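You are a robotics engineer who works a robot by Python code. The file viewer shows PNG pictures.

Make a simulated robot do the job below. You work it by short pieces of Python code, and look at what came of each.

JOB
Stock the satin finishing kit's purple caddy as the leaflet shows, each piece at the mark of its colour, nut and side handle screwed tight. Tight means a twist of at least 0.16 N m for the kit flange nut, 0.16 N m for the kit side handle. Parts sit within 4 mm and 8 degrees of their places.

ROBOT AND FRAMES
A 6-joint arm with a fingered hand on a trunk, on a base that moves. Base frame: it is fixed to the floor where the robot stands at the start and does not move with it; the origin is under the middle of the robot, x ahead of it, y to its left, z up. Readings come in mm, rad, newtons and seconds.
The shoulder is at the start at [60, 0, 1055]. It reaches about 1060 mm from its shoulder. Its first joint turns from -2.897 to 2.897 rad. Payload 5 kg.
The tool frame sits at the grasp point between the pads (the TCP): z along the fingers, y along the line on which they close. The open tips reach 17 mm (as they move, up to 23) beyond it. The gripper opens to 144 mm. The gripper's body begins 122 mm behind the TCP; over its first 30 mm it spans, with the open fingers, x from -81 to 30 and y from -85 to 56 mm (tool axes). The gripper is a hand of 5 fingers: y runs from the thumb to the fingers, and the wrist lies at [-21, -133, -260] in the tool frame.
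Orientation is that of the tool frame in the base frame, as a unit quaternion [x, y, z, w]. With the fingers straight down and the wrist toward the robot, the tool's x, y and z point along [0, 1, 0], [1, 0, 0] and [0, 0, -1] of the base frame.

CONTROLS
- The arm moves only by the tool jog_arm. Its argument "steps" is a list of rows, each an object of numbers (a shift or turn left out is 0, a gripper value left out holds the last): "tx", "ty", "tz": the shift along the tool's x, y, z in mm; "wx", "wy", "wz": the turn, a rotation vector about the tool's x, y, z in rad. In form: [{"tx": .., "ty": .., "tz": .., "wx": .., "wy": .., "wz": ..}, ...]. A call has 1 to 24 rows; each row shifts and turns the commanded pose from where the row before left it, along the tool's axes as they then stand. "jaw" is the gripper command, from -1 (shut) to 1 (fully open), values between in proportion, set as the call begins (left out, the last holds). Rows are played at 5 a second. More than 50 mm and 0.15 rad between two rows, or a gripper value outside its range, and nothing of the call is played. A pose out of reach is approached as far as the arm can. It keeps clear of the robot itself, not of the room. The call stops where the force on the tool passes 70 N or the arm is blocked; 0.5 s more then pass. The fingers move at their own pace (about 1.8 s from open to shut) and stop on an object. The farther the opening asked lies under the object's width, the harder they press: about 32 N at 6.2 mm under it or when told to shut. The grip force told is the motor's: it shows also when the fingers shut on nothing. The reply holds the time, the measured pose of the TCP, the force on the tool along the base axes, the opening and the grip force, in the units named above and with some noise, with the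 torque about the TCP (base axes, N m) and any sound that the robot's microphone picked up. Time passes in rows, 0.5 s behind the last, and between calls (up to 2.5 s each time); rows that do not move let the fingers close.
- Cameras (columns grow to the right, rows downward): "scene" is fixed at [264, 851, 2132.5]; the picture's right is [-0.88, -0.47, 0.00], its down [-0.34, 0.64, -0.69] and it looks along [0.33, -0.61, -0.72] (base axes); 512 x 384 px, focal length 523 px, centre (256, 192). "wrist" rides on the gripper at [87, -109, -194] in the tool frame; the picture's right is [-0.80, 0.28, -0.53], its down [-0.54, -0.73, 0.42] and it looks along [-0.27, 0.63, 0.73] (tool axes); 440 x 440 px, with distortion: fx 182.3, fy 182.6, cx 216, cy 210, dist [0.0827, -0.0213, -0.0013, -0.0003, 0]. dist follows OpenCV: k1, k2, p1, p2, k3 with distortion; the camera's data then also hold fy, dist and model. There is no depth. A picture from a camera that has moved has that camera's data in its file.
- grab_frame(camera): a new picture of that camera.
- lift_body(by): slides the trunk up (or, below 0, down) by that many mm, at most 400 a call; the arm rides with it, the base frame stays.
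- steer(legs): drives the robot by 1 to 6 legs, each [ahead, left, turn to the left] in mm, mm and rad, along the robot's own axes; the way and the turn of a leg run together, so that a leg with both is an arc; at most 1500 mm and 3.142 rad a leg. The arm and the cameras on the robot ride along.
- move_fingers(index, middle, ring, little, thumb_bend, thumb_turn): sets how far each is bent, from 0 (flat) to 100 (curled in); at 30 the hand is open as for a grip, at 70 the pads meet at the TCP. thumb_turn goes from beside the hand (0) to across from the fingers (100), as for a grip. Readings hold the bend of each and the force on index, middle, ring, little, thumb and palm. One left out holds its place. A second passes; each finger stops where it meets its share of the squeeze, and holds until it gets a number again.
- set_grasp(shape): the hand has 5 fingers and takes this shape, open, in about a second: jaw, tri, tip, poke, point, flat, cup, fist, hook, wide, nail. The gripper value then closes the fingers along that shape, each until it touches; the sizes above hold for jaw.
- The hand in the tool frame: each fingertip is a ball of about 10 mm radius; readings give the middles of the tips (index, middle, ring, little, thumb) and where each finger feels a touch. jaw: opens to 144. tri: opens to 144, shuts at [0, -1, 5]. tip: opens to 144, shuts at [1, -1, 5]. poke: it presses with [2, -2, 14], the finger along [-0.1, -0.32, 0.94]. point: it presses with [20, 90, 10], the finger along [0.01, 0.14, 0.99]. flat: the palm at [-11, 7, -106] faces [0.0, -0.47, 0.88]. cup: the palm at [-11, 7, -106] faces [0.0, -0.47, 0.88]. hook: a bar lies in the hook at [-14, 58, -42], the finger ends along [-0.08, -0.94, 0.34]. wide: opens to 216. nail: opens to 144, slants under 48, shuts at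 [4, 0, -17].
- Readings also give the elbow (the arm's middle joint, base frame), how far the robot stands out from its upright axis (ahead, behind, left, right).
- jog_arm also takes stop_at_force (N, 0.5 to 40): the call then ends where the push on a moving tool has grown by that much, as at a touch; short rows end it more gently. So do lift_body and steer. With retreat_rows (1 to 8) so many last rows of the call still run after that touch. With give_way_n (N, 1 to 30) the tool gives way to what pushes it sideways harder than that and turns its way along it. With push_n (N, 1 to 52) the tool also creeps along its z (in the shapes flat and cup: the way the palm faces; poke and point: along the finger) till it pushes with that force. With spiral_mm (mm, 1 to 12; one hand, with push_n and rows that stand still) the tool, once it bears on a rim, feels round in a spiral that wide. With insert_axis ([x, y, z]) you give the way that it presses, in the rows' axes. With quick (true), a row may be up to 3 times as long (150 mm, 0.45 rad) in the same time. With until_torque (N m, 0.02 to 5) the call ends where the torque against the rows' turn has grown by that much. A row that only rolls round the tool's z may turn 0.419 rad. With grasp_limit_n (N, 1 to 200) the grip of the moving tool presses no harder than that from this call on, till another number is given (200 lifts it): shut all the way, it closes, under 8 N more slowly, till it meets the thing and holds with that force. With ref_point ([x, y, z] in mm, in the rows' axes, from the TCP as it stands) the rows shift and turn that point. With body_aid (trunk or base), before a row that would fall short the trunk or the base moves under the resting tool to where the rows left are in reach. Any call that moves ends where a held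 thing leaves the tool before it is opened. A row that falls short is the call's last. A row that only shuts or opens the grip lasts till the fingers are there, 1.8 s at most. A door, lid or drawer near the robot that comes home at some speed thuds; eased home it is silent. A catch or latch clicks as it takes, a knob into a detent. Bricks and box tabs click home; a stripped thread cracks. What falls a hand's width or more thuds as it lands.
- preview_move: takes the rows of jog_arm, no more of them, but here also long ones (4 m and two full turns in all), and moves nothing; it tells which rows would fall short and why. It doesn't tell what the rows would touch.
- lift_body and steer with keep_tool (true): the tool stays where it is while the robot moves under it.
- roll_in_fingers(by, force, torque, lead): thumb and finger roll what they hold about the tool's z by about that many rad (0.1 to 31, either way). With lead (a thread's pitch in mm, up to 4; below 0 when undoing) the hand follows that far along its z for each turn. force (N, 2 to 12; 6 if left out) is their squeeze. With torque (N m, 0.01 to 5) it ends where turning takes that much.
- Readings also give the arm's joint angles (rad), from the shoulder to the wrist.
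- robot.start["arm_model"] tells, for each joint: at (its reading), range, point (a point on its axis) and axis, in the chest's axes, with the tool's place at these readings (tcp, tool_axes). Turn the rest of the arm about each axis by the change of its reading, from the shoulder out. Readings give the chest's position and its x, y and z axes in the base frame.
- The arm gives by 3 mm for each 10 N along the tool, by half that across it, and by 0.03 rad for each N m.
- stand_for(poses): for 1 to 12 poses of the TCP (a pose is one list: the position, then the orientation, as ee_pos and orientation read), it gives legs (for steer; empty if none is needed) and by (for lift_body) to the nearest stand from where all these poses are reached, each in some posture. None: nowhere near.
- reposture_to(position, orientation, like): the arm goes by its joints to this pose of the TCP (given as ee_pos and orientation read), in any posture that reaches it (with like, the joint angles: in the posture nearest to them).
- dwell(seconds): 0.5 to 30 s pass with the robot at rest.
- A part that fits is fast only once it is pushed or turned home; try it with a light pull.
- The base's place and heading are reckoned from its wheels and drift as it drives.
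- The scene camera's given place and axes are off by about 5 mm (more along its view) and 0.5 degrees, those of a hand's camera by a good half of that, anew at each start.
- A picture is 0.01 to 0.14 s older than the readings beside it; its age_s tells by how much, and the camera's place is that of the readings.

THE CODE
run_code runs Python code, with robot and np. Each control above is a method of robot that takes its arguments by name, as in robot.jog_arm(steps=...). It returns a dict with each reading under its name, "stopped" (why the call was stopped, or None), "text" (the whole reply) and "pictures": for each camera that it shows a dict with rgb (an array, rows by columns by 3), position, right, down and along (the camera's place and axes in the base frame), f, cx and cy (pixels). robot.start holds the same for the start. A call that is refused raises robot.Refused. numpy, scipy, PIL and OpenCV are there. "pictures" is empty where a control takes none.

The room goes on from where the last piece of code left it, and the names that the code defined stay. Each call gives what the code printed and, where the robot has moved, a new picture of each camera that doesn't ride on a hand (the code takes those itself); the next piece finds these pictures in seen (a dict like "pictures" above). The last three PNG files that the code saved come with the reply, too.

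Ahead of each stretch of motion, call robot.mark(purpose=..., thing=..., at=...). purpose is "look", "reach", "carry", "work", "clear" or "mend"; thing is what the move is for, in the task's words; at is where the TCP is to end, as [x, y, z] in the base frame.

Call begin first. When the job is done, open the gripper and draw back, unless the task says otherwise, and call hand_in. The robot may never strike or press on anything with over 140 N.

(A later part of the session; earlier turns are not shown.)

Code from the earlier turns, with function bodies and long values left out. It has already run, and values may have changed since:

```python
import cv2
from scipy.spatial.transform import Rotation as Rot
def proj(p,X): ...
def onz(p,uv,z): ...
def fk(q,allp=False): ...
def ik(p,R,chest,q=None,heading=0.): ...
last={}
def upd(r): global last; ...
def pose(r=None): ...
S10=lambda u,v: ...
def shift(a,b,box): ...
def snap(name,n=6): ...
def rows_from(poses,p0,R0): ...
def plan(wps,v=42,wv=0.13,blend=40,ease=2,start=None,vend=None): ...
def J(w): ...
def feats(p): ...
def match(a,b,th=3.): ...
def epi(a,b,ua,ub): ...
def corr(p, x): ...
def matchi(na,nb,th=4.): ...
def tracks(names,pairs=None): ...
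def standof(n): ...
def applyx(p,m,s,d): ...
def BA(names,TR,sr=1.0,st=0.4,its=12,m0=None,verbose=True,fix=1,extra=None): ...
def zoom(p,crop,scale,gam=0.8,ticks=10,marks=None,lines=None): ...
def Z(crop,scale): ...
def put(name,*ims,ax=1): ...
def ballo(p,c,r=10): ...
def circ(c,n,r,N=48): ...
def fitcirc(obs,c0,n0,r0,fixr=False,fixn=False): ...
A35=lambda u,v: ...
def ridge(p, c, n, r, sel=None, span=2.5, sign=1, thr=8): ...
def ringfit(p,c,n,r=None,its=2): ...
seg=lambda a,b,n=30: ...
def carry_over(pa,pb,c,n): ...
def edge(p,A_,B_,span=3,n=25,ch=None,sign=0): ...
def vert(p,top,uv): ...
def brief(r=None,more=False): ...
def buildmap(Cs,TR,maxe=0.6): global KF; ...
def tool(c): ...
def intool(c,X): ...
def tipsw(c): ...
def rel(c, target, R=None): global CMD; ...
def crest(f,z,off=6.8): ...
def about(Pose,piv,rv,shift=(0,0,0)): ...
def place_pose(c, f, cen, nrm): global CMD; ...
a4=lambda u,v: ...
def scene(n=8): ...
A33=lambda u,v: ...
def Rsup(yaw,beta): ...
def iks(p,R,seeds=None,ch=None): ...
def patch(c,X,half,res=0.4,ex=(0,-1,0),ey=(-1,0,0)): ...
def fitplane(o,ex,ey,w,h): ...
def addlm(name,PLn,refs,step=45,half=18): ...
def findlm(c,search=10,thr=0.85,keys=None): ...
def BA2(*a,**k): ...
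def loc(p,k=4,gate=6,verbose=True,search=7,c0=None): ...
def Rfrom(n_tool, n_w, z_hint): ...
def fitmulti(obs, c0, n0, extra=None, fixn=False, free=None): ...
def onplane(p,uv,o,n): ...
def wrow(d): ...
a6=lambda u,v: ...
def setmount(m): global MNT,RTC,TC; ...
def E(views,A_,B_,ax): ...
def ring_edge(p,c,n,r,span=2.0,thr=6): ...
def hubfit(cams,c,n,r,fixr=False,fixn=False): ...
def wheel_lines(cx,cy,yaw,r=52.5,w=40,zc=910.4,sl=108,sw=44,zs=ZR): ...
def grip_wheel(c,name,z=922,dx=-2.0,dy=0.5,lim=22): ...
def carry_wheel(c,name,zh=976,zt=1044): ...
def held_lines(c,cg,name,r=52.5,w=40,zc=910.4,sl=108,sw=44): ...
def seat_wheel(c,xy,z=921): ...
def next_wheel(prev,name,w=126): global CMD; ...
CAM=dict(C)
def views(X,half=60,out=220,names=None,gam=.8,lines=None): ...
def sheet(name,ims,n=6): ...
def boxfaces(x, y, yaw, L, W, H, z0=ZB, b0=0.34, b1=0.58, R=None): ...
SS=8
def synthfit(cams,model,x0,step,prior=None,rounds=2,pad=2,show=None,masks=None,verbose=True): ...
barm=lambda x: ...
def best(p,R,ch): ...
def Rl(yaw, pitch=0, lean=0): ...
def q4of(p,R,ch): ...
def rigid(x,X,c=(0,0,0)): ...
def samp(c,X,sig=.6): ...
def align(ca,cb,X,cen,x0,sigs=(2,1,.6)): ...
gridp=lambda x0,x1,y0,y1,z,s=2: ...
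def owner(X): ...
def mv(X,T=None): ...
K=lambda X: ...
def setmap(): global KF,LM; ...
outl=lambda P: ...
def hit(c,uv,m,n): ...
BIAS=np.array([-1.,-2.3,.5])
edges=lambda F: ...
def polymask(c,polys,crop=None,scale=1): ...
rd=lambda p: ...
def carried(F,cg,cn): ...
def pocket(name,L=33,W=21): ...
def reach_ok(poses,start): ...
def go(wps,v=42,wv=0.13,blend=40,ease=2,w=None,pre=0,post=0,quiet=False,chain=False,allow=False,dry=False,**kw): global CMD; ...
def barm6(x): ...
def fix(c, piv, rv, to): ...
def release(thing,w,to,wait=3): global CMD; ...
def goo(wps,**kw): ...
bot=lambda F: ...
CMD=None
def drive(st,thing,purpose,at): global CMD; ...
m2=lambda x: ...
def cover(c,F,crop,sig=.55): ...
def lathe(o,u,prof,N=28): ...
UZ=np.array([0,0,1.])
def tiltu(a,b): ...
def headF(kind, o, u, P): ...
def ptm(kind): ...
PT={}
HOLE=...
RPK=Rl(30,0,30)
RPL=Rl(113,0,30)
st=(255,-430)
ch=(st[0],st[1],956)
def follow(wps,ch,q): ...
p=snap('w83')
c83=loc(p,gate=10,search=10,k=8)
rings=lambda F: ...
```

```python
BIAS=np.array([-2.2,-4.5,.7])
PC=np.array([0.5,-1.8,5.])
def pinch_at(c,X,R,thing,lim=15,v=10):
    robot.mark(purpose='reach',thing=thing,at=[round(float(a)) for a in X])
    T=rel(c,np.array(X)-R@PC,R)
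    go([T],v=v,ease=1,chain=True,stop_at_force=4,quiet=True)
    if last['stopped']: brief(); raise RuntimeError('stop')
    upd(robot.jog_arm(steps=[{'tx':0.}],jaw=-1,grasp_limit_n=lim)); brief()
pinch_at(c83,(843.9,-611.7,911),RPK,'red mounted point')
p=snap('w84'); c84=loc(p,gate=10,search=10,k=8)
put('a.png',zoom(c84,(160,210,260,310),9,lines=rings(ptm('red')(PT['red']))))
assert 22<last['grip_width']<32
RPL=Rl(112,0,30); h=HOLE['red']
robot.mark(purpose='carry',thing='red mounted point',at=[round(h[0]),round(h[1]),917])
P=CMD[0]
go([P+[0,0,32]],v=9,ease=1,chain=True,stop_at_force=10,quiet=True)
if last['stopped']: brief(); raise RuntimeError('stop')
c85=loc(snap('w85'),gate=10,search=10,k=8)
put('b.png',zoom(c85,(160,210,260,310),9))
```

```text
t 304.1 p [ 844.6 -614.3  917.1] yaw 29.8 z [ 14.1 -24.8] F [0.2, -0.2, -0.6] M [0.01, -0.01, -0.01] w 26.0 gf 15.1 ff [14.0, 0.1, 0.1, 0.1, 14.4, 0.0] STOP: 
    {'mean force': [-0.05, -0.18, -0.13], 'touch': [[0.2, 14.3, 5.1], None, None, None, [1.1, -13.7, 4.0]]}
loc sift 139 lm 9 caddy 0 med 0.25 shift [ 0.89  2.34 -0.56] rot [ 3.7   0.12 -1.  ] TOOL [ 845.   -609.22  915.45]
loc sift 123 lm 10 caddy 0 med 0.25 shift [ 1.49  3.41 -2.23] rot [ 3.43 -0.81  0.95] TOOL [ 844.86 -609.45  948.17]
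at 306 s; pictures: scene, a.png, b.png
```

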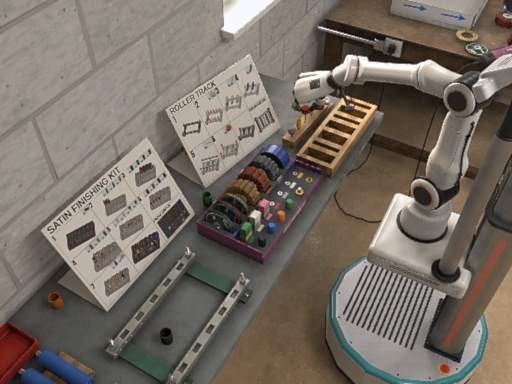

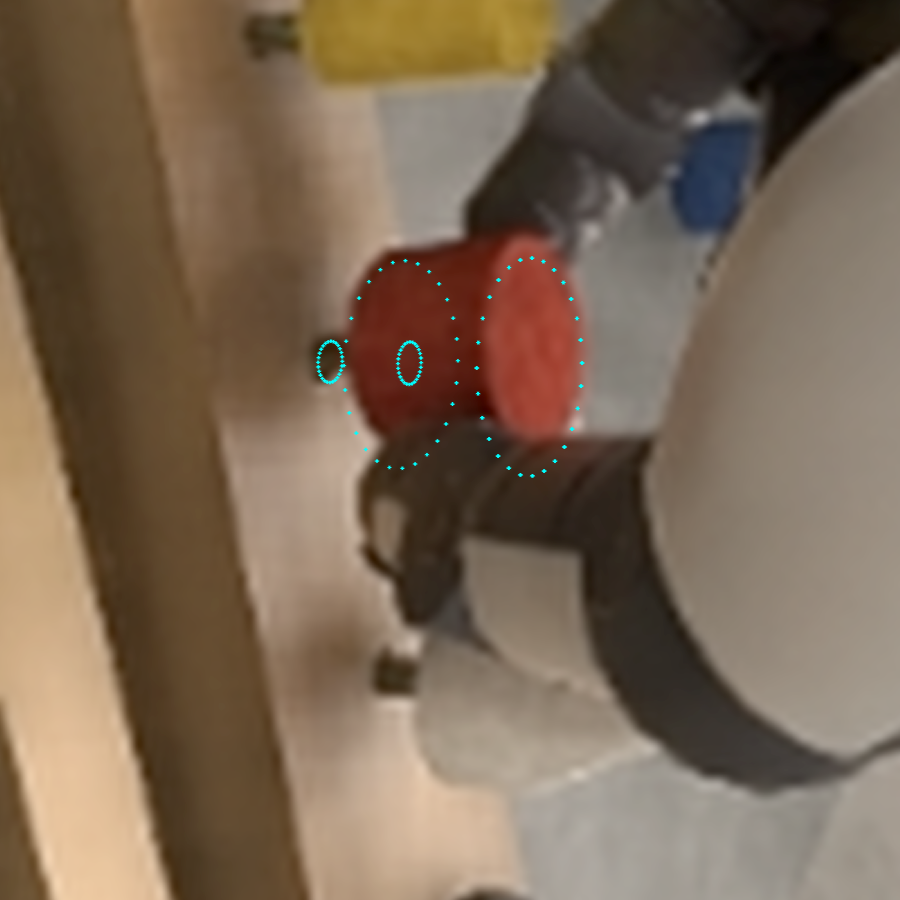

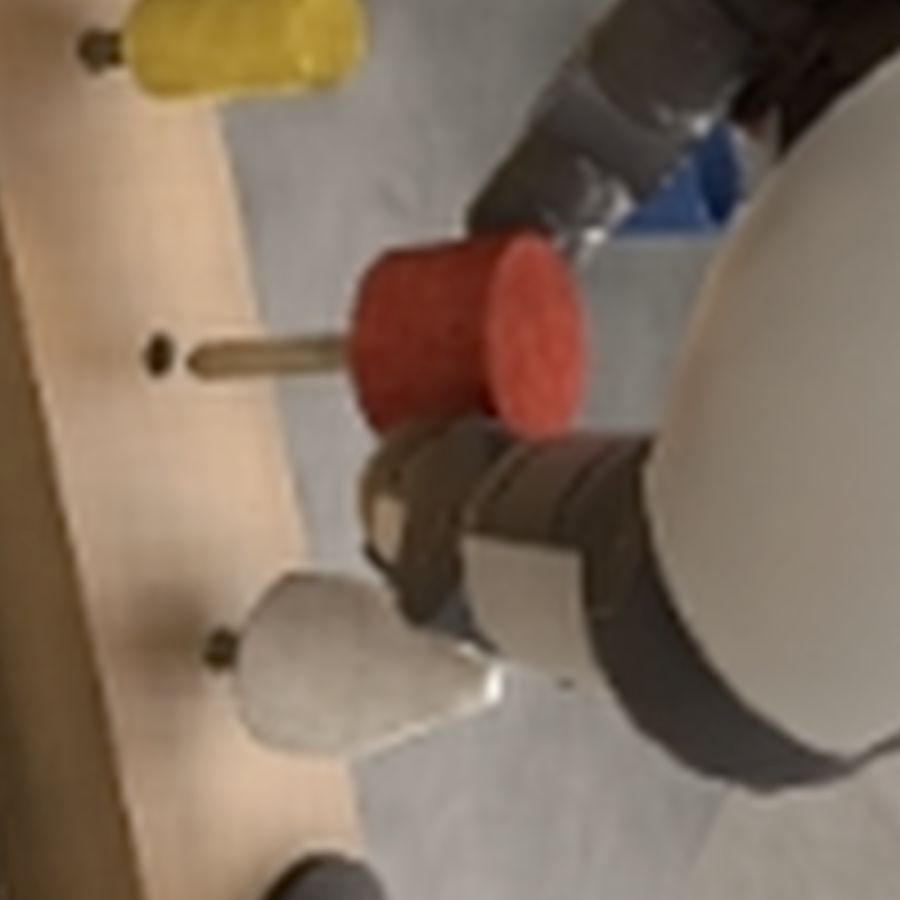

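```python
z=Z((160,210),9)
print('hole',onz(c85,z(160,354),881),onz(c85,z(160,354),883))
def heldm(kind,P):
    def m(x):
        # x: axis point at z=881 (2), tilt (2), head underside along the axis, shank length below 881, shank r
        u=tiltu(x[2],x[3]); a=np.array([x[0],x[1],881.]); o=a+u*x[4]
        return [(lathe(a,u,[(x[6]*.45,-x[5]),(x[6],-x[5]+3),(x[6],x[4]+1)]),None,'s')]+headF(kind,o,u,P)
    return m
def withimg(c,d): q=dict(c); q['rgb']=d['rgb']; q.pop('kp',None); return q
cc=withimg(c84,c85)
mk=polymask(cc,[[(350,480),(380,425),(470,405),(520,425),(660,425),(660,700),(350,700)],[(455,225),(470,170),(600,100),(640,200),(590,262),(540,222)]],(160,210),9)
xr=synthfit([cc],heldm('red',PT['red'][5:]),[843.9,-611.8,0,0,15.3,23,2.9],[.2,.2,.4,.4,0,.4,.1],prior=[60,60,0,0,0,0,0],rounds=3,masks=[mk],show='a.png',pad=1)
put('b.png',zoom(cc,(172,228,232,268),16,lines=rings(heldm('red',PT['red'][5:])(xr))))
```

```text
hole [ 845.13 -611.98  881.  ] [ 843.18 -610.97  883.  ]
[ 843.68 -610.6    -1.6     4.73   15.3    24.29    2.68] rms 8.8
at 306 s; pictures: a.png, b.png
```

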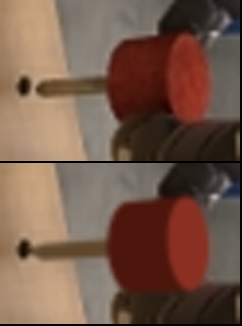

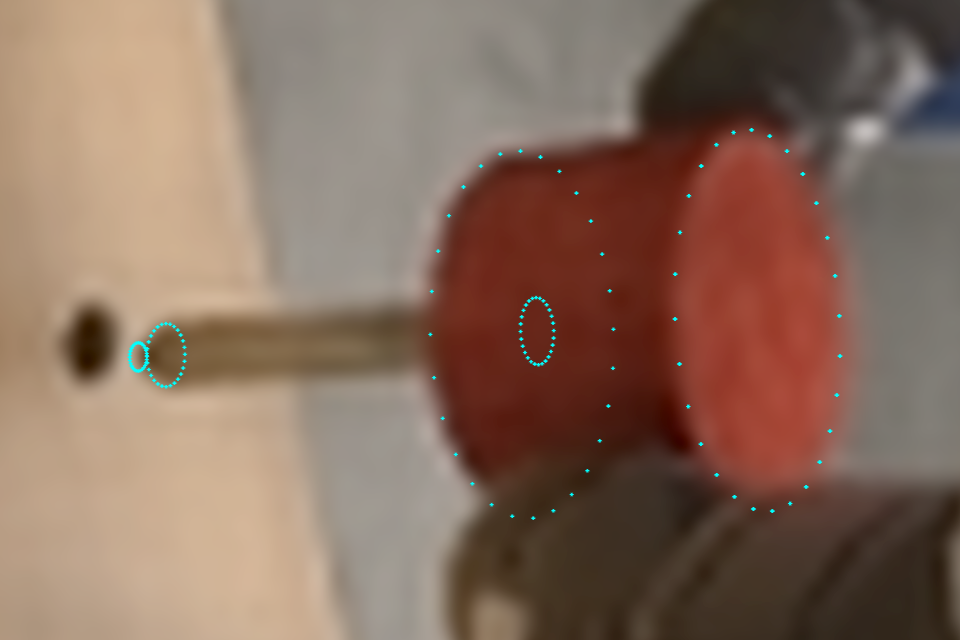

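```python
def upright(u,Rt,dyaw):
    ax=np.cross(u,UZ); Rf=Rot.from_rotvec(ax/max(1e-9,np.linalg.norm(ax))*np.arcsin(min(1,np.linalg.norm(ax)))).as_matrix()
    return Rot.from_euler('z',dyaw,degrees=True).as_matrix()@Rf@Rt
u=tiltu(xr[2],xr[3]); tipw=np.array([xr[0],xr[1],881.])-u*23.3
tipT=intool(c84,tipw); uT=u@tool(c84)[1]; print(tipT,uT)
Rq=upright(u,tool(c84)[1],82)
def carry_point(h,tipT,Rq,zh=7):
    tg=h+[0,0,zh]-Rq@tipT+BIAS; P=CMD[0]
    wp=[(P+[0,0,45],CMD[1]),((772,-420,995),Rl(75,0,30)),(np.r_[tg[:2]+[-6,-8],992],Rq),(tg,Rq)]
    return go(wp,chain=True,blend=35,post=1)
carry_point(h,tipT,Rq)
c86=loc(snap('w86'),gate=10,search=10,k=8); print(pose()[0]-tool(c86)[0]); brief(more=True)
tn=tool(c86)[0]+tool(c86)[1]@tipT; print('tip',tn,'hole',h,'axis',np.degrees(tool(c86)[1]@uT))
put('a.png',zoom(c86,(0,0,440,440),2))
put('b.png',zoom(c86,(160,220,232,275),14,lines=[circ(h,UZ,3.3,20),circ(h,UZ,8,30)],marks=[tn]))
```

```text
[28.69 -3.81 50.02] [-0.51  0.09 -0.85]
t 309.6 p [ 760.9 -185.1  946. ] yaw 112.2 z [25.5 14.8] F [0.0, 0.1, -0.1] M [0.01, 0.01, 0.01] w 24.5 gf 14.6 ff [14.0, 0.0, 0.1, 0.0, 14.3, 0.0] STOP: 
    {'touch': [[1.2, 15.0, 4.1], None, None, None, [1.3, -13.7, 4.6]]}
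loc sift 8 lm 14 caddy 3 med 0.08 shift [ 1.23  1.55 -1.24] rot [ 4.79  1.91 -0.45] TOOL [ 760.93 -180.51  945.3 ]
[-0.03 -4.59  0.7 ]
t 309.6 p [ 760.9 -185.1  946. ] yaw 112.2 z [25.5 14.8] F [0.0, 0.1, -0.1] M [0.01, 0.01, 0.01] w 24.5 gf 14.6 ff [14.0, 0.0, 0.1, 0.0, 14.3, 0.0] STOP: 
    {'touch': [[1.2, 15.0, 4.1], None, None, None, [1.3, -13.7, 4.6]]}
   tips [[0.0, 22.2, 6.4], [-11.5, -3.3, -83.2], [-35.5, -7.1, -92.8], [-52.3, -7.7, -99.8], [0.4, -22.8, 3.9]] bend [63.0, 100.0, 100.0, 100.0, 63.0, 100.0] q [-0.152, -0.07, 0.0, 2.087, 0.656, 1.246, -2.815] base [255.9, -426.3, -0.007] chest [254.8, -427.1, 956.0]
tip [ 761.36 -179.19  887.54] hole [ 764.39 -179.88  881.8 ] axis [ 0.19  0.14 57.3 ]
at 310 s; pictures: scene, a.png, b.png
```

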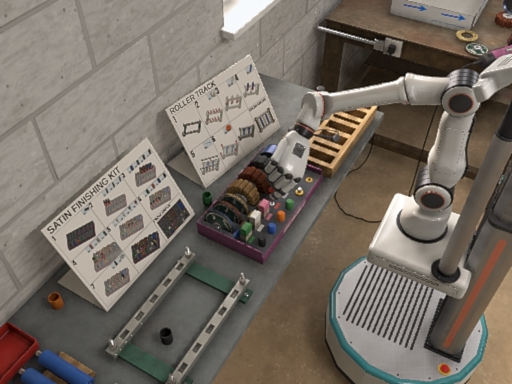

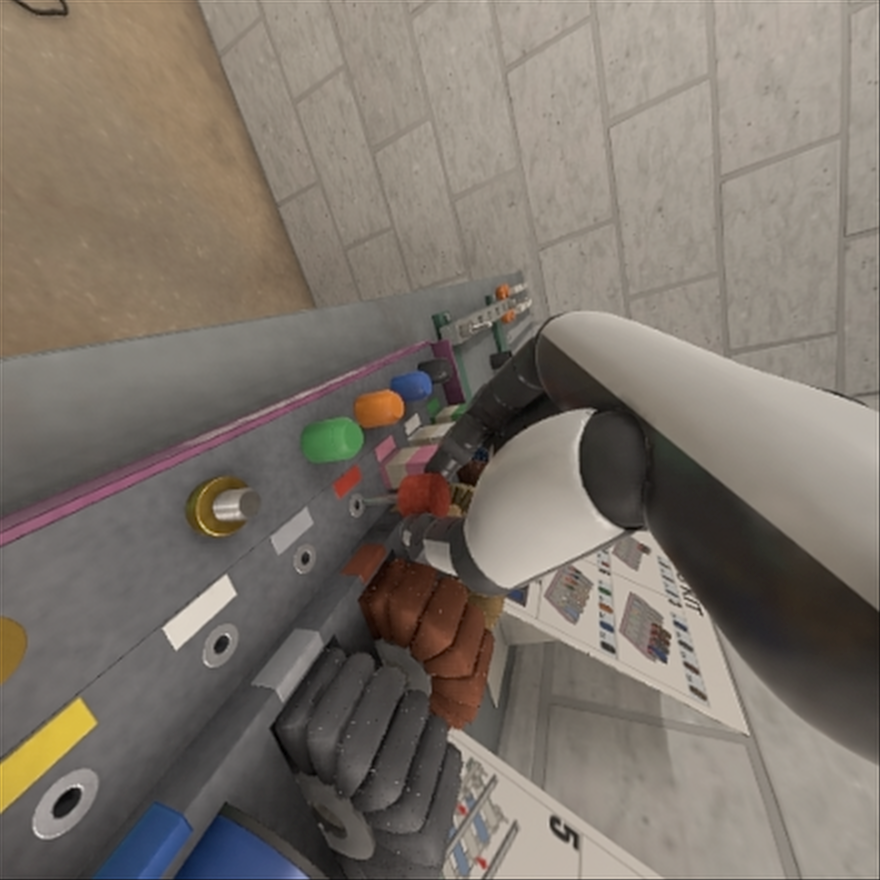

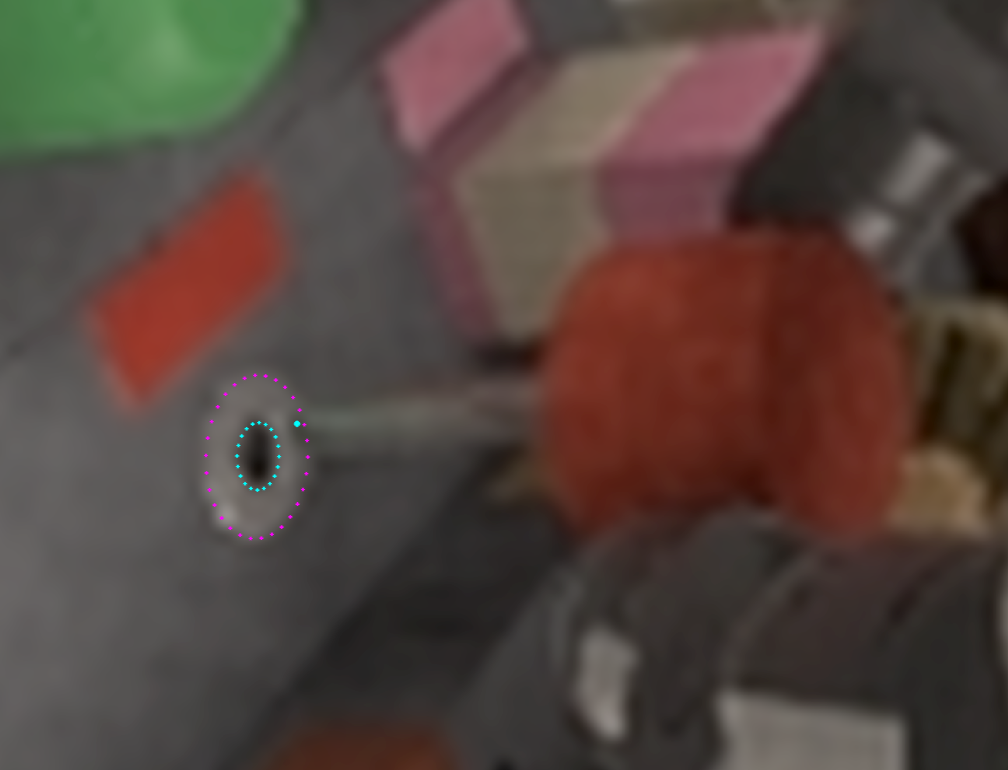

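```python
def tip_now(c): return tool(c)[0]+tool(c)[1]@tipT
def center(c,h,dz,name,off=(0,0,0)):
    T=rel(c,tool(c)[0]+(h+[0,0,dz]+np.array(off)-tip_now(c)))
    go([T],v=4,ease=0,post=1,chain=True,quiet=True)
    c2=loc(snap(name),gate=10,search=10,k=8); tn=tip_now(c2); print('tip-hole',tn-h)
    put('b.png',zoom(c2,(160,220,232,275),14,gam=.65,lines=[circ(h,UZ,3.3,20),circ(h,UZ,8,30)],marks=[tn])); return c2
c87=center(c86,h,3,'w87',off=(-.3,0,0))
```

```text
loc sift 6 lm 14 caddy 3 med 0.06 shift [ 1.26  0.82 -0.59] rot [3.29 0.77 2.06] TOOL [ 762.53 -182.11  943.  ]
tip-hole [-1.45 -0.84  3.44]
at 311 s; pictures: scene, b.png
```

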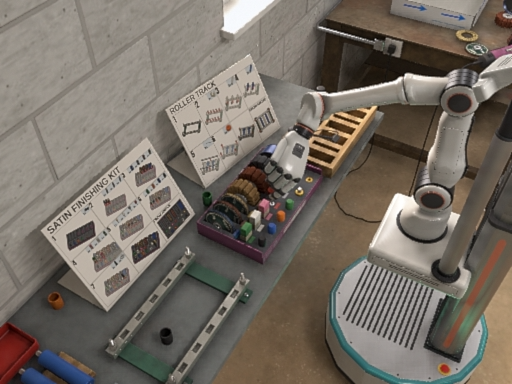

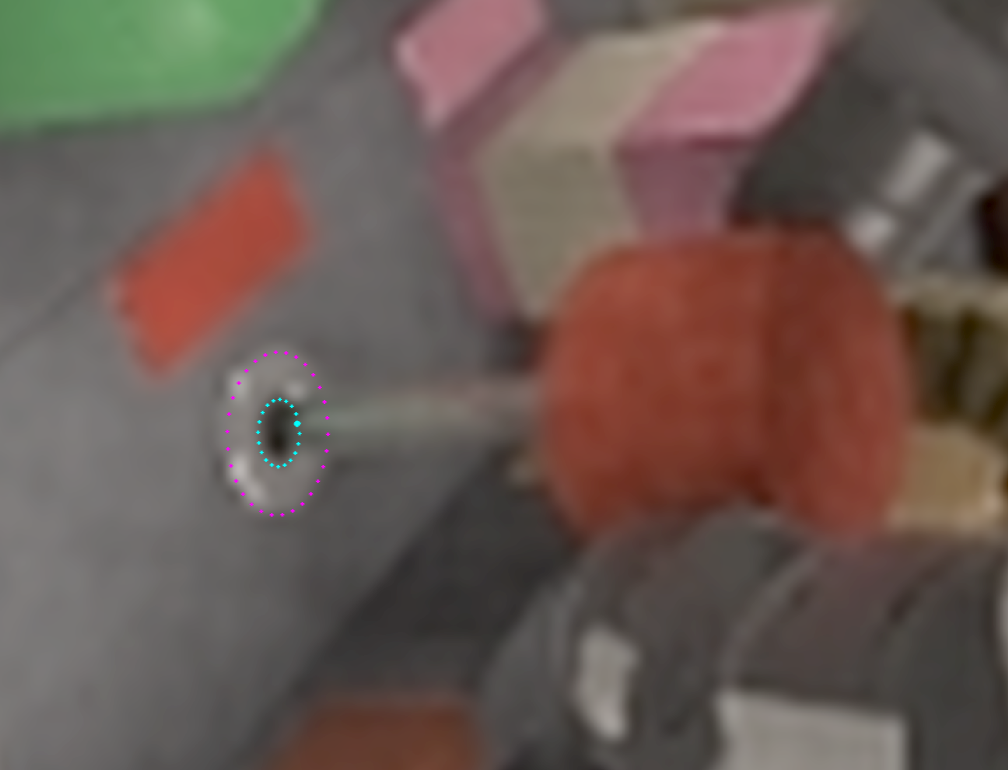

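```python
def insert(c,h,name,gain=.8,depth=26,f=3.5,off=(0,0)):
    d=h-tip_now(c); P=CMD; dx=np.r_[d[:2]*gain+off,0]
    go([(P[0]+dx+[0,0,min(0,d[2]+2)],P[1]),(P[0]+dx+[0,0,d[2]-depth],P[1])],v=4,blend=.5,ease=1,chain=True,stop_at_force=f)
    c2=loc(snap(name),gate=10,search=10,k=8); tn=tip_now(c2); print('tip-hole',tn-h)
    put('b.png',zoom(c2,(160,220,232,275),14,gam=.65,lines=[circ(h,UZ,8,30)],marks=[tn])); return c2
c88=insert(c87,h,'w88')
```

```text
t 312.0 p [ 764.8 -186.5  941.2] yaw 112.2 z [25.5 14.8] F [-0.3, -0.8, 0.9] M [-0.02, 0.01, 0.0] w 24.6 gf 15.2 ff [14.4, 0.0, 0.0, 0.1, 14.5, 0.1] STOP: stopped in row 4: the force on the tool changed by as much as was asked; the commanded pos
    {'touch': [[1.6, 14.7, 5.2], None, None, None, [0.0, -14.1, 3.9]]}
loc sift 2 lm 14 caddy 3 med 0.06 shift [ 0.33  1.06 -2.25] rot [4.44 1.77 2.46] TOOL [ 764.59 -182.11  941.14]
tip-hole [ 0.61 -0.82  1.58]
at 312 s; pictures: scene, b.png
```

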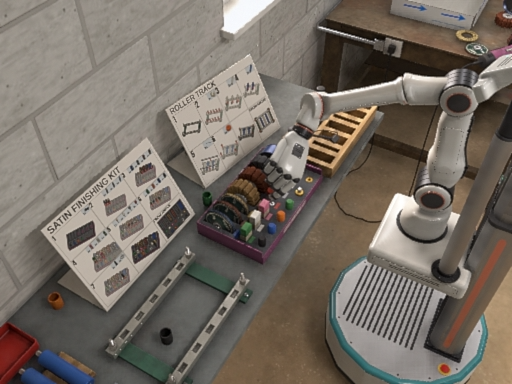

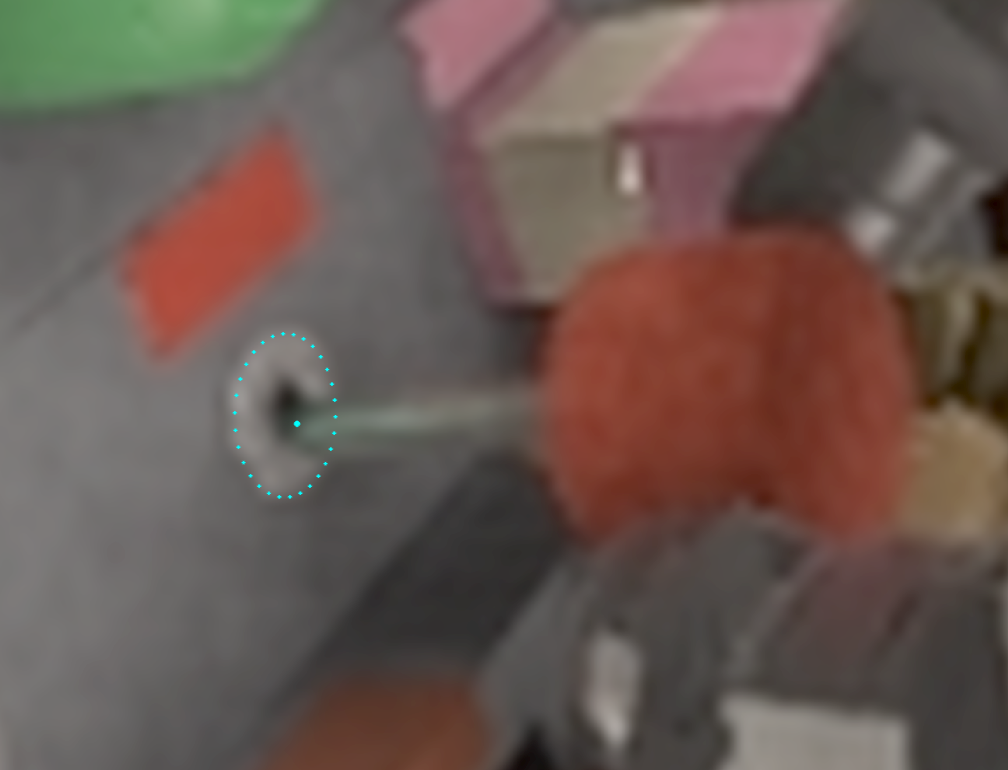

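```python
z=Z((160,220),14)
def retip(c,uv,zz): 
    global tipT
    X=onz(c,uv,zz); tipT=intool(c,X); print('tip',X,tipT); return X
retip(c88,z(297,436),882.8)
CMD=pose()
c89=center(c88,h,2,'w89')
```

```text
tip [ 766.46 -180.72  882.8 ] [27.8  -4.43 51.16]
loc sift 8 lm 15 caddy 2 med 0.26 shift [ 0.97  3.28 -0.57] rot [-3.   -5.67 -2.91] TOOL [ 760.54 -181.15  941.35]
tip-hole [-1.7  -0.47  1.2 ]
at 313 s; pictures: scene, b.png
```

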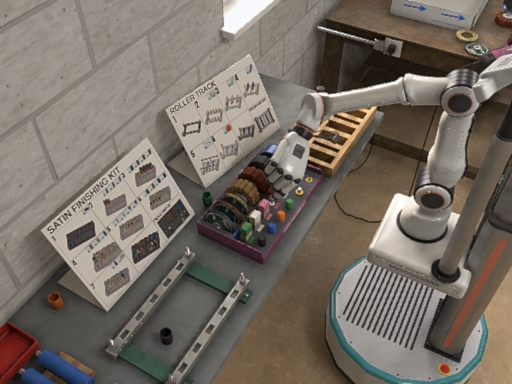

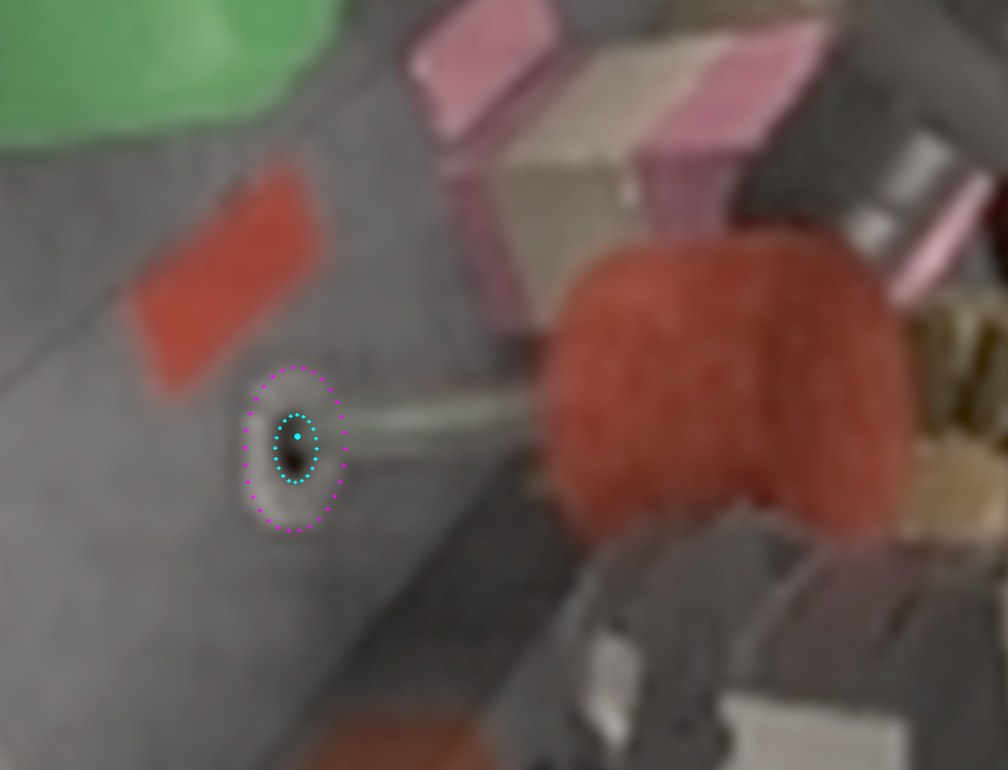

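```python
c90=insert(c89,h,'w90',gain=.6,f=4)
```

```text
t 315.0 p [ 761.7 -185.9  919. ] yaw 112.2 z [25.6 14.7] F [-1.0, -0.1, 0.2] M [-0.01, -0.01, 0.0] w 24.6 gf 15.2 ff [14.3, 0.1, 0.0, 0.0, 17.1, 0.0] STOP: stopped in row 9: the force on the tool changed by as much as was asked; the commanded pos
    {'touch': [[1.5, 15.1, 5.0], None, None, None, [0.1, -16.4, 5.0]]}
loc sift 6 lm 16 caddy 4 med 0.12 shift [1.05 0.24 0.49] rot [ 3.27 -0.17  1.66] TOOL [ 762.02 -181.71  918.28]
tip-hole [ -0.52  -0.61 -21.87]
at 315 s; pictures: scene, b.png
```

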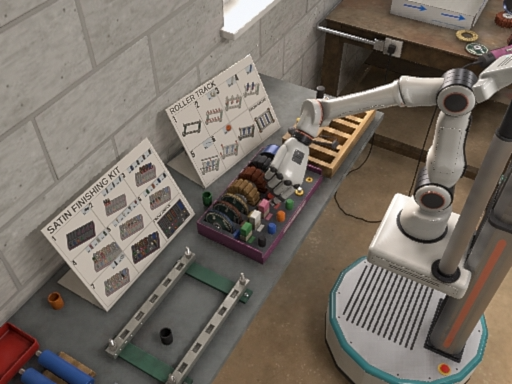

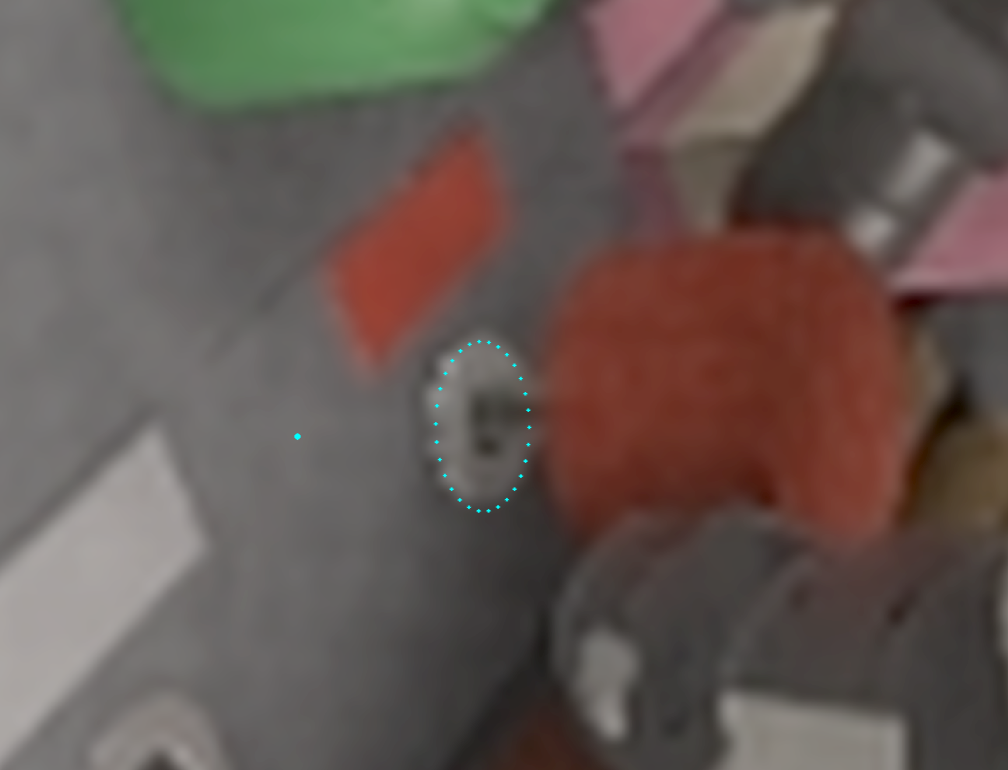

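```python
def to_point(prev,name,wrel,wpick,zh,X):
    P0=release(prev,wrel,pose()[0]+[0,0,75])
    robot.mark(purpose='reach',thing=name,at=[round(X[0]),round(X[1]),zh])
    tg=np.array([X[0],X[1],zh])-RPK@PC*[1,1,0]+BIAS
    goo([(P0[0]+[-4,0,40],P0[1])],v=20,ease=1,quiet=True) if False else None
    goo([(P0[0]+[-5,0,70],P0[1]),((775,-425,990),Rl(70,0,30)),(tg+[-6,0,28],RPK),(tg,RPK)],blend=30)
to_point('red mounted point','grey mounted point',37,42,950,PT['grey'])
c91=loc(snap('w91'),gate=10,search=10,k=8); print(pose()[0]-tool(c91)[0])
PT['grey']=np.array([854,-511.6,896,881,2.9,14,28.])
put('a.png',zoom(c91,(0,0,440,440),2))
put('b.png',zoom(c91,(160,210,260,310),9,lines=rings(ptm('grey')(PT['grey']))))
S5=scene(); put('c.png',zoom(S5,(230,160,320,250),9))
```

```text
t 320.7 p [ 853.8 -512.3  949.6] yaw 30.3 z [ 14.4 -24.6] F [0.1, -0.2, -0.3] M [0.0, 0.01, 0.04] w 38.0 gf 0.0 ff [0.0, 0.1, 0.0, 0.0, 0.0, 0.0] STOP: 
loc sift 191 lm 14 caddy 1 med 0.32 shift [ 0.89  2.65 -0.15] rot [ 3.21 -0.29  0.15] TOOL [ 855.37 -507.24  949.09]
[-1.57 -5.06  0.51]
at 321 s; pictures: scene, a.png, b.png, c.png
```

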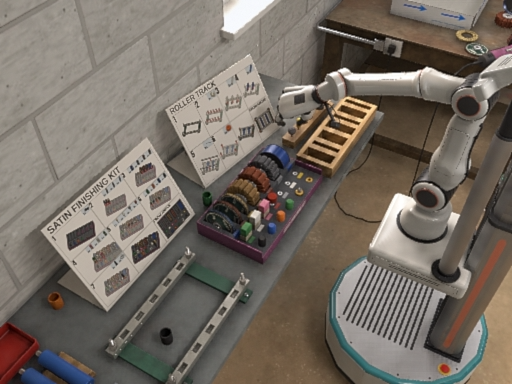

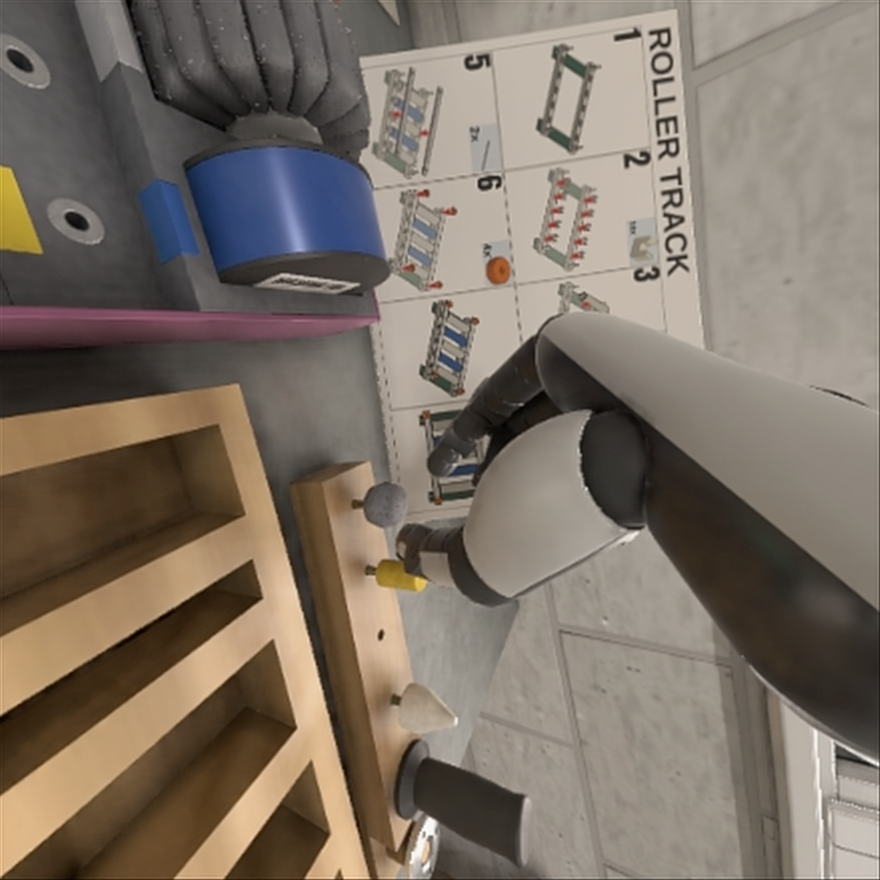

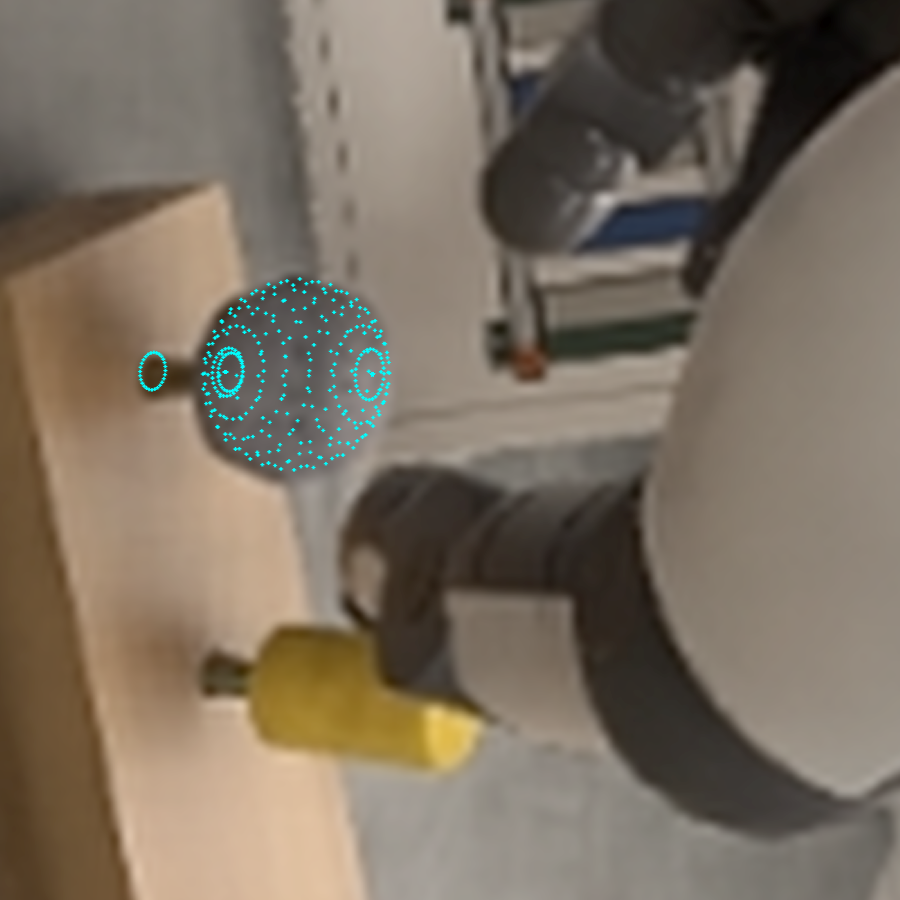

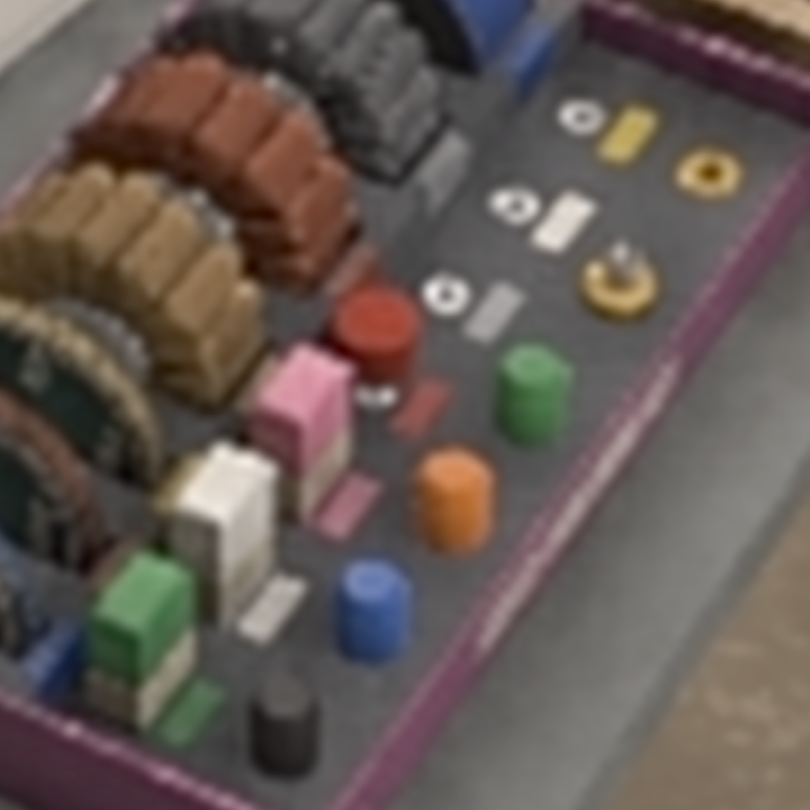

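```python
PC=np.array([0.5,-0.8,4.8])
def pick_point(c,X,name,w,n1,n2,lim=15):
    robot.mark(purpose='reach',thing=name,at=[round(float(a)) for a in X])
    T=rel(c,np.array(X)-RPK@PC,RPK)
    go([T],v=10,ease=1,w=w,chain=True,stop_at_force=4,quiet=True)
    if last['stopped']: brief(); raise RuntimeError('stop')
    upd(robot.jog_arm(steps=[{'tx':0.}],jaw=-1,grasp_limit_n=lim)); brief()
    ca=loc(snap(n1),gate=10,search=10,k=8)
    assert last['grip_width']>10
    hh=HOLE[name.split()[0]]
    robot.mark(purpose='carry',thing=name,at=[round(hh[0]),round(hh[1]),917])
    go([CMD[0]+[0,0,34]],v=9,ease=1,chain=True,stop_at_force=10)
    if last['stopped']: raise RuntimeError('stop')
    cb=loc(snap(n2),gate=10,search=10,k=8)
    put('a.png',zoom(ca,(160,220,232,275),14,gam=.7)); put('b.png',zoom(cb,(160,220,232,275),14,gam=.7))
    return ca,cb
c92,c93=pick_point(c91,(853.7,-511.9,910),'grey mounted point',44,'w92','w93')
```

```text
t 324.1 p [ 853.1 -514.8  914.9] yaw 29.9 z [ 14.2 -24.7] F [0.0, 0.1, -0.3] M [0.04, -0.01, 0.03] w 26.6 gf 14.6 ff [12.7, 0.0, 0.1, 0.1, 12.1, 0.0] STOP: 
    {'mean force': [-0.31, 0.01, 0.01], 'touch': [[0.3, 12.8, 2.5], None, None, None, [-2.5, -17.5, 1.8]]}
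loc sift 152 lm 6 caddy 0 med 0.34 shift [ 1.58  2.48 -1.61] rot [ 4.76 -0.72  0.79] TOOL [ 853.37 -509.41  913.58]
t 325.8 p [ 852.4 -513.9  947.1] yaw 29.9 z [ 14.3 -24.7] F [-0.8, 0.0, -0.2] M [0.03, 0.0, -0.01] w 26.6 gf 15.2 ff [12.6, 0.1, 0.0, 0.0, 12.1, 0.1] STOP: 
    {'touch': [[0.2, 12.7, 2.5], None, None, None, [-2.1, -17.4, 1.6]]}
loc sift 203 lm 12 caddy 0 med 0.33 shift [1.   3.14 0.26] rot [ 3.79  0.41 -0.77] TOOL [ 853.27 -509.66  947.86]
at 326 s; pictures: scene, a.png, b.png
```

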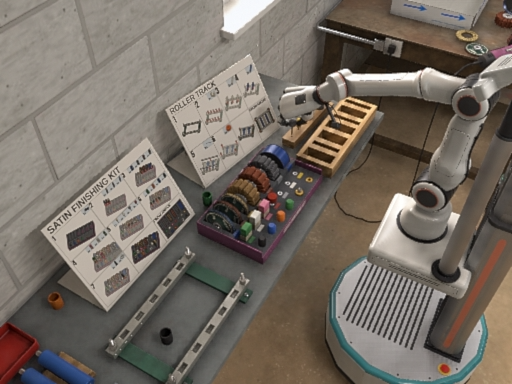

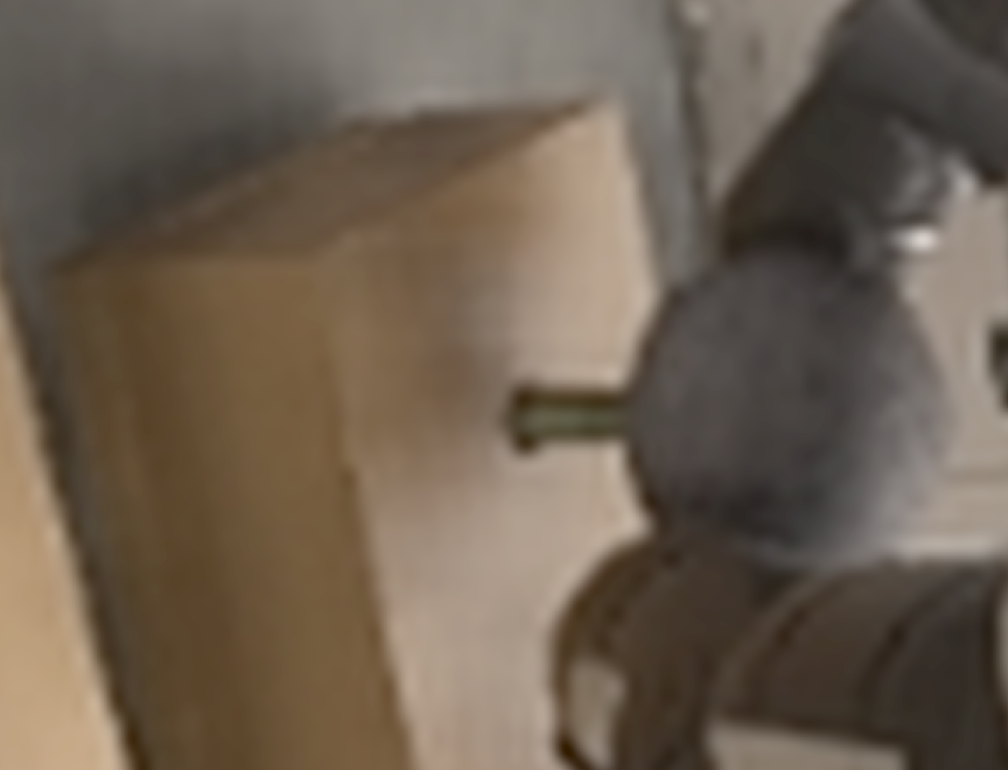

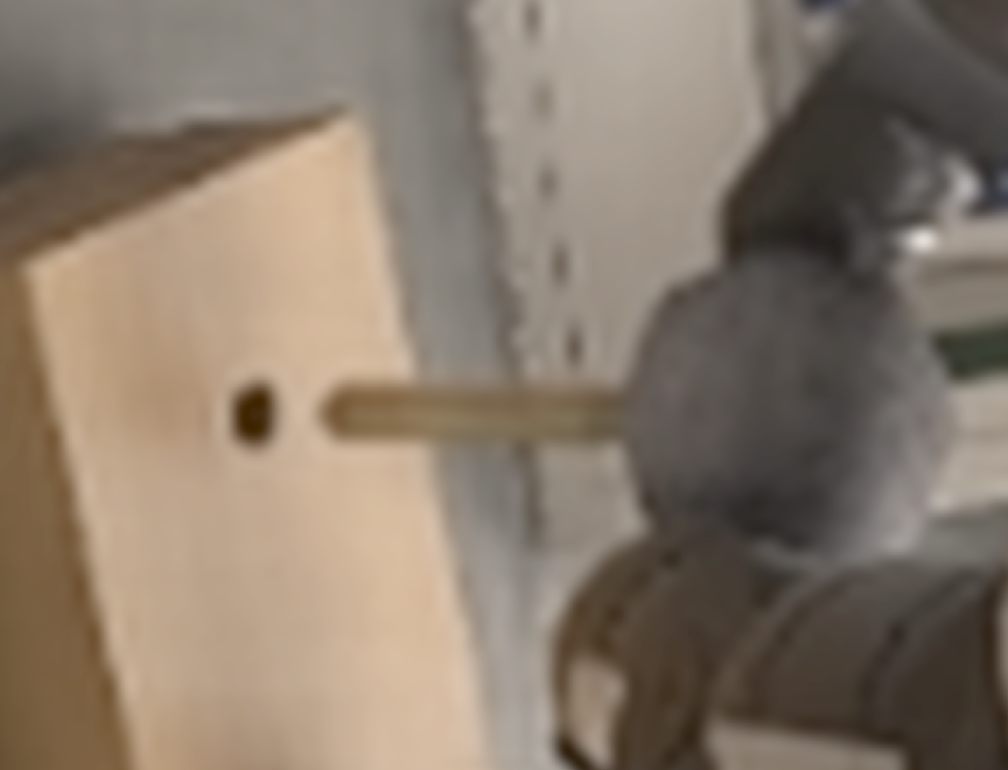

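```python
ZT=(tool(c84)[0]+tool(c84)[1]@tipT)[2]; print('tip z in the stand',ZT)
z=Z((160,220),14)
tw=onz(c92,z(326,411),ZT); tipT=intool(c92,tw)
hc=onz(c92,z(786,410),910); u=(hc-tw)/np.linalg.norm(hc-tw); print(tw,hc,np.degrees(u),onz(c92,z(528,418),881.5))
uT=u@tool(c92)[1]; h=HOLE['grey']
Rq=upright(u,tool(c92)[1],76)
BIAS=np.array([-0.3,-4.5,.7])
carry_point(h,tipT,Rq,zh=5)
c94=loc(snap('w94'),gate=10,search=10,k=8); tn=tip_now(c94); print('tip-hole',tn-h,'axis',np.degrees(tool(c94)[1]@uT))
put('b.png',zoom(c94,(160,220,232,275),14,gam=.65,lines=[circ(h,UZ,3.3,20),circ(h,UZ,8,30)],marks=[tn]))
```

```text
tip z in the stand 857.2423387272829
[ 853.16 -511.44  857.24] [ 855.44 -512.06  910.  ] [ 2.48 -0.67 57.24] [ 854.11 -512.49  881.5 ]
t 329.3 p [ 759.2 -239.7  941.5] yaw 106.0 z [28.5 10.1] F [-0.6, 0.0, 0.6] M [-0.01, 0.0, -0.05] w 26.7 gf 15.3 ff [13.0, 0.0, 0.0, 0.0, 12.4, 0.0] STOP: 
    {'touch': [[0.7, 13.2, 3.4], None, None, None, [-0.8, -17.1, 2.0]]}
loc sift 13 lm 11 caddy 2 med 0.2 shift [0.5  0.52 0.19] rot [ 5.04 -0.46  1.31] TOOL [ 760.07 -235.77  943.05]
tip-hole [1.   0.1  4.99] axis [-0.01 -0.39 57.29]
at 329 s; pictures: scene, b.png
```

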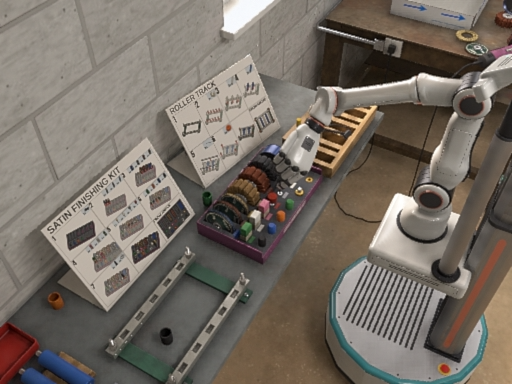

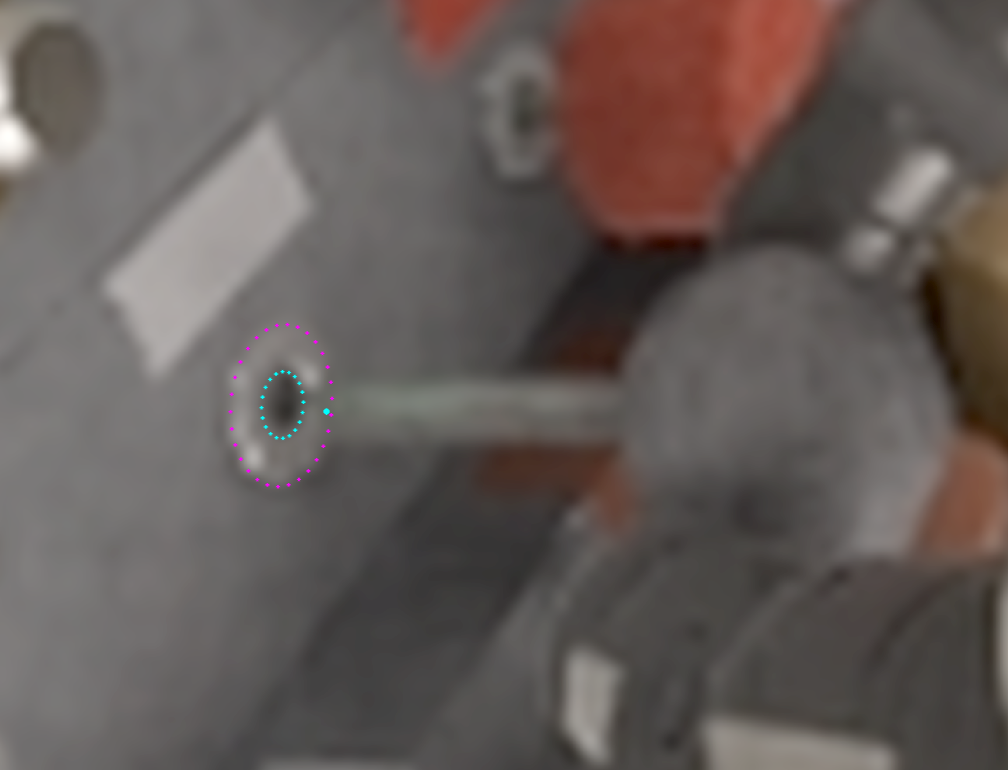

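```python
c95=insert(c94,h,'w95',gain=.9,f=4,off=(-.3,-.2),depth=24.5)
```

```text
t 331.5 p [ 758.5 -237.9  911.2] yaw 106.0 z [28.5 10.1] F [0.2, -0.8, 0.1] M [-0.01, 0.03, -0.01] w 25.1 gf 14.8 ff [12.3, 0.0, 0.0, 0.1, 12.3, 0.0] STOP: 
    {'touch': [[-0.3, 14.6, 4.0], None, None, None, [-1.7, -15.1, 2.5]]}
loc sift 3 lm 9 caddy 3 med 0.12 shift [ 0.47  0.05 -0.21] rot [4.76 0.77 1.95] TOOL [ 759.05 -234.56  912.65]
tip-hole [ -0.01   1.33 -25.4 ]
at 332 s; pictures: scene, b.png
```

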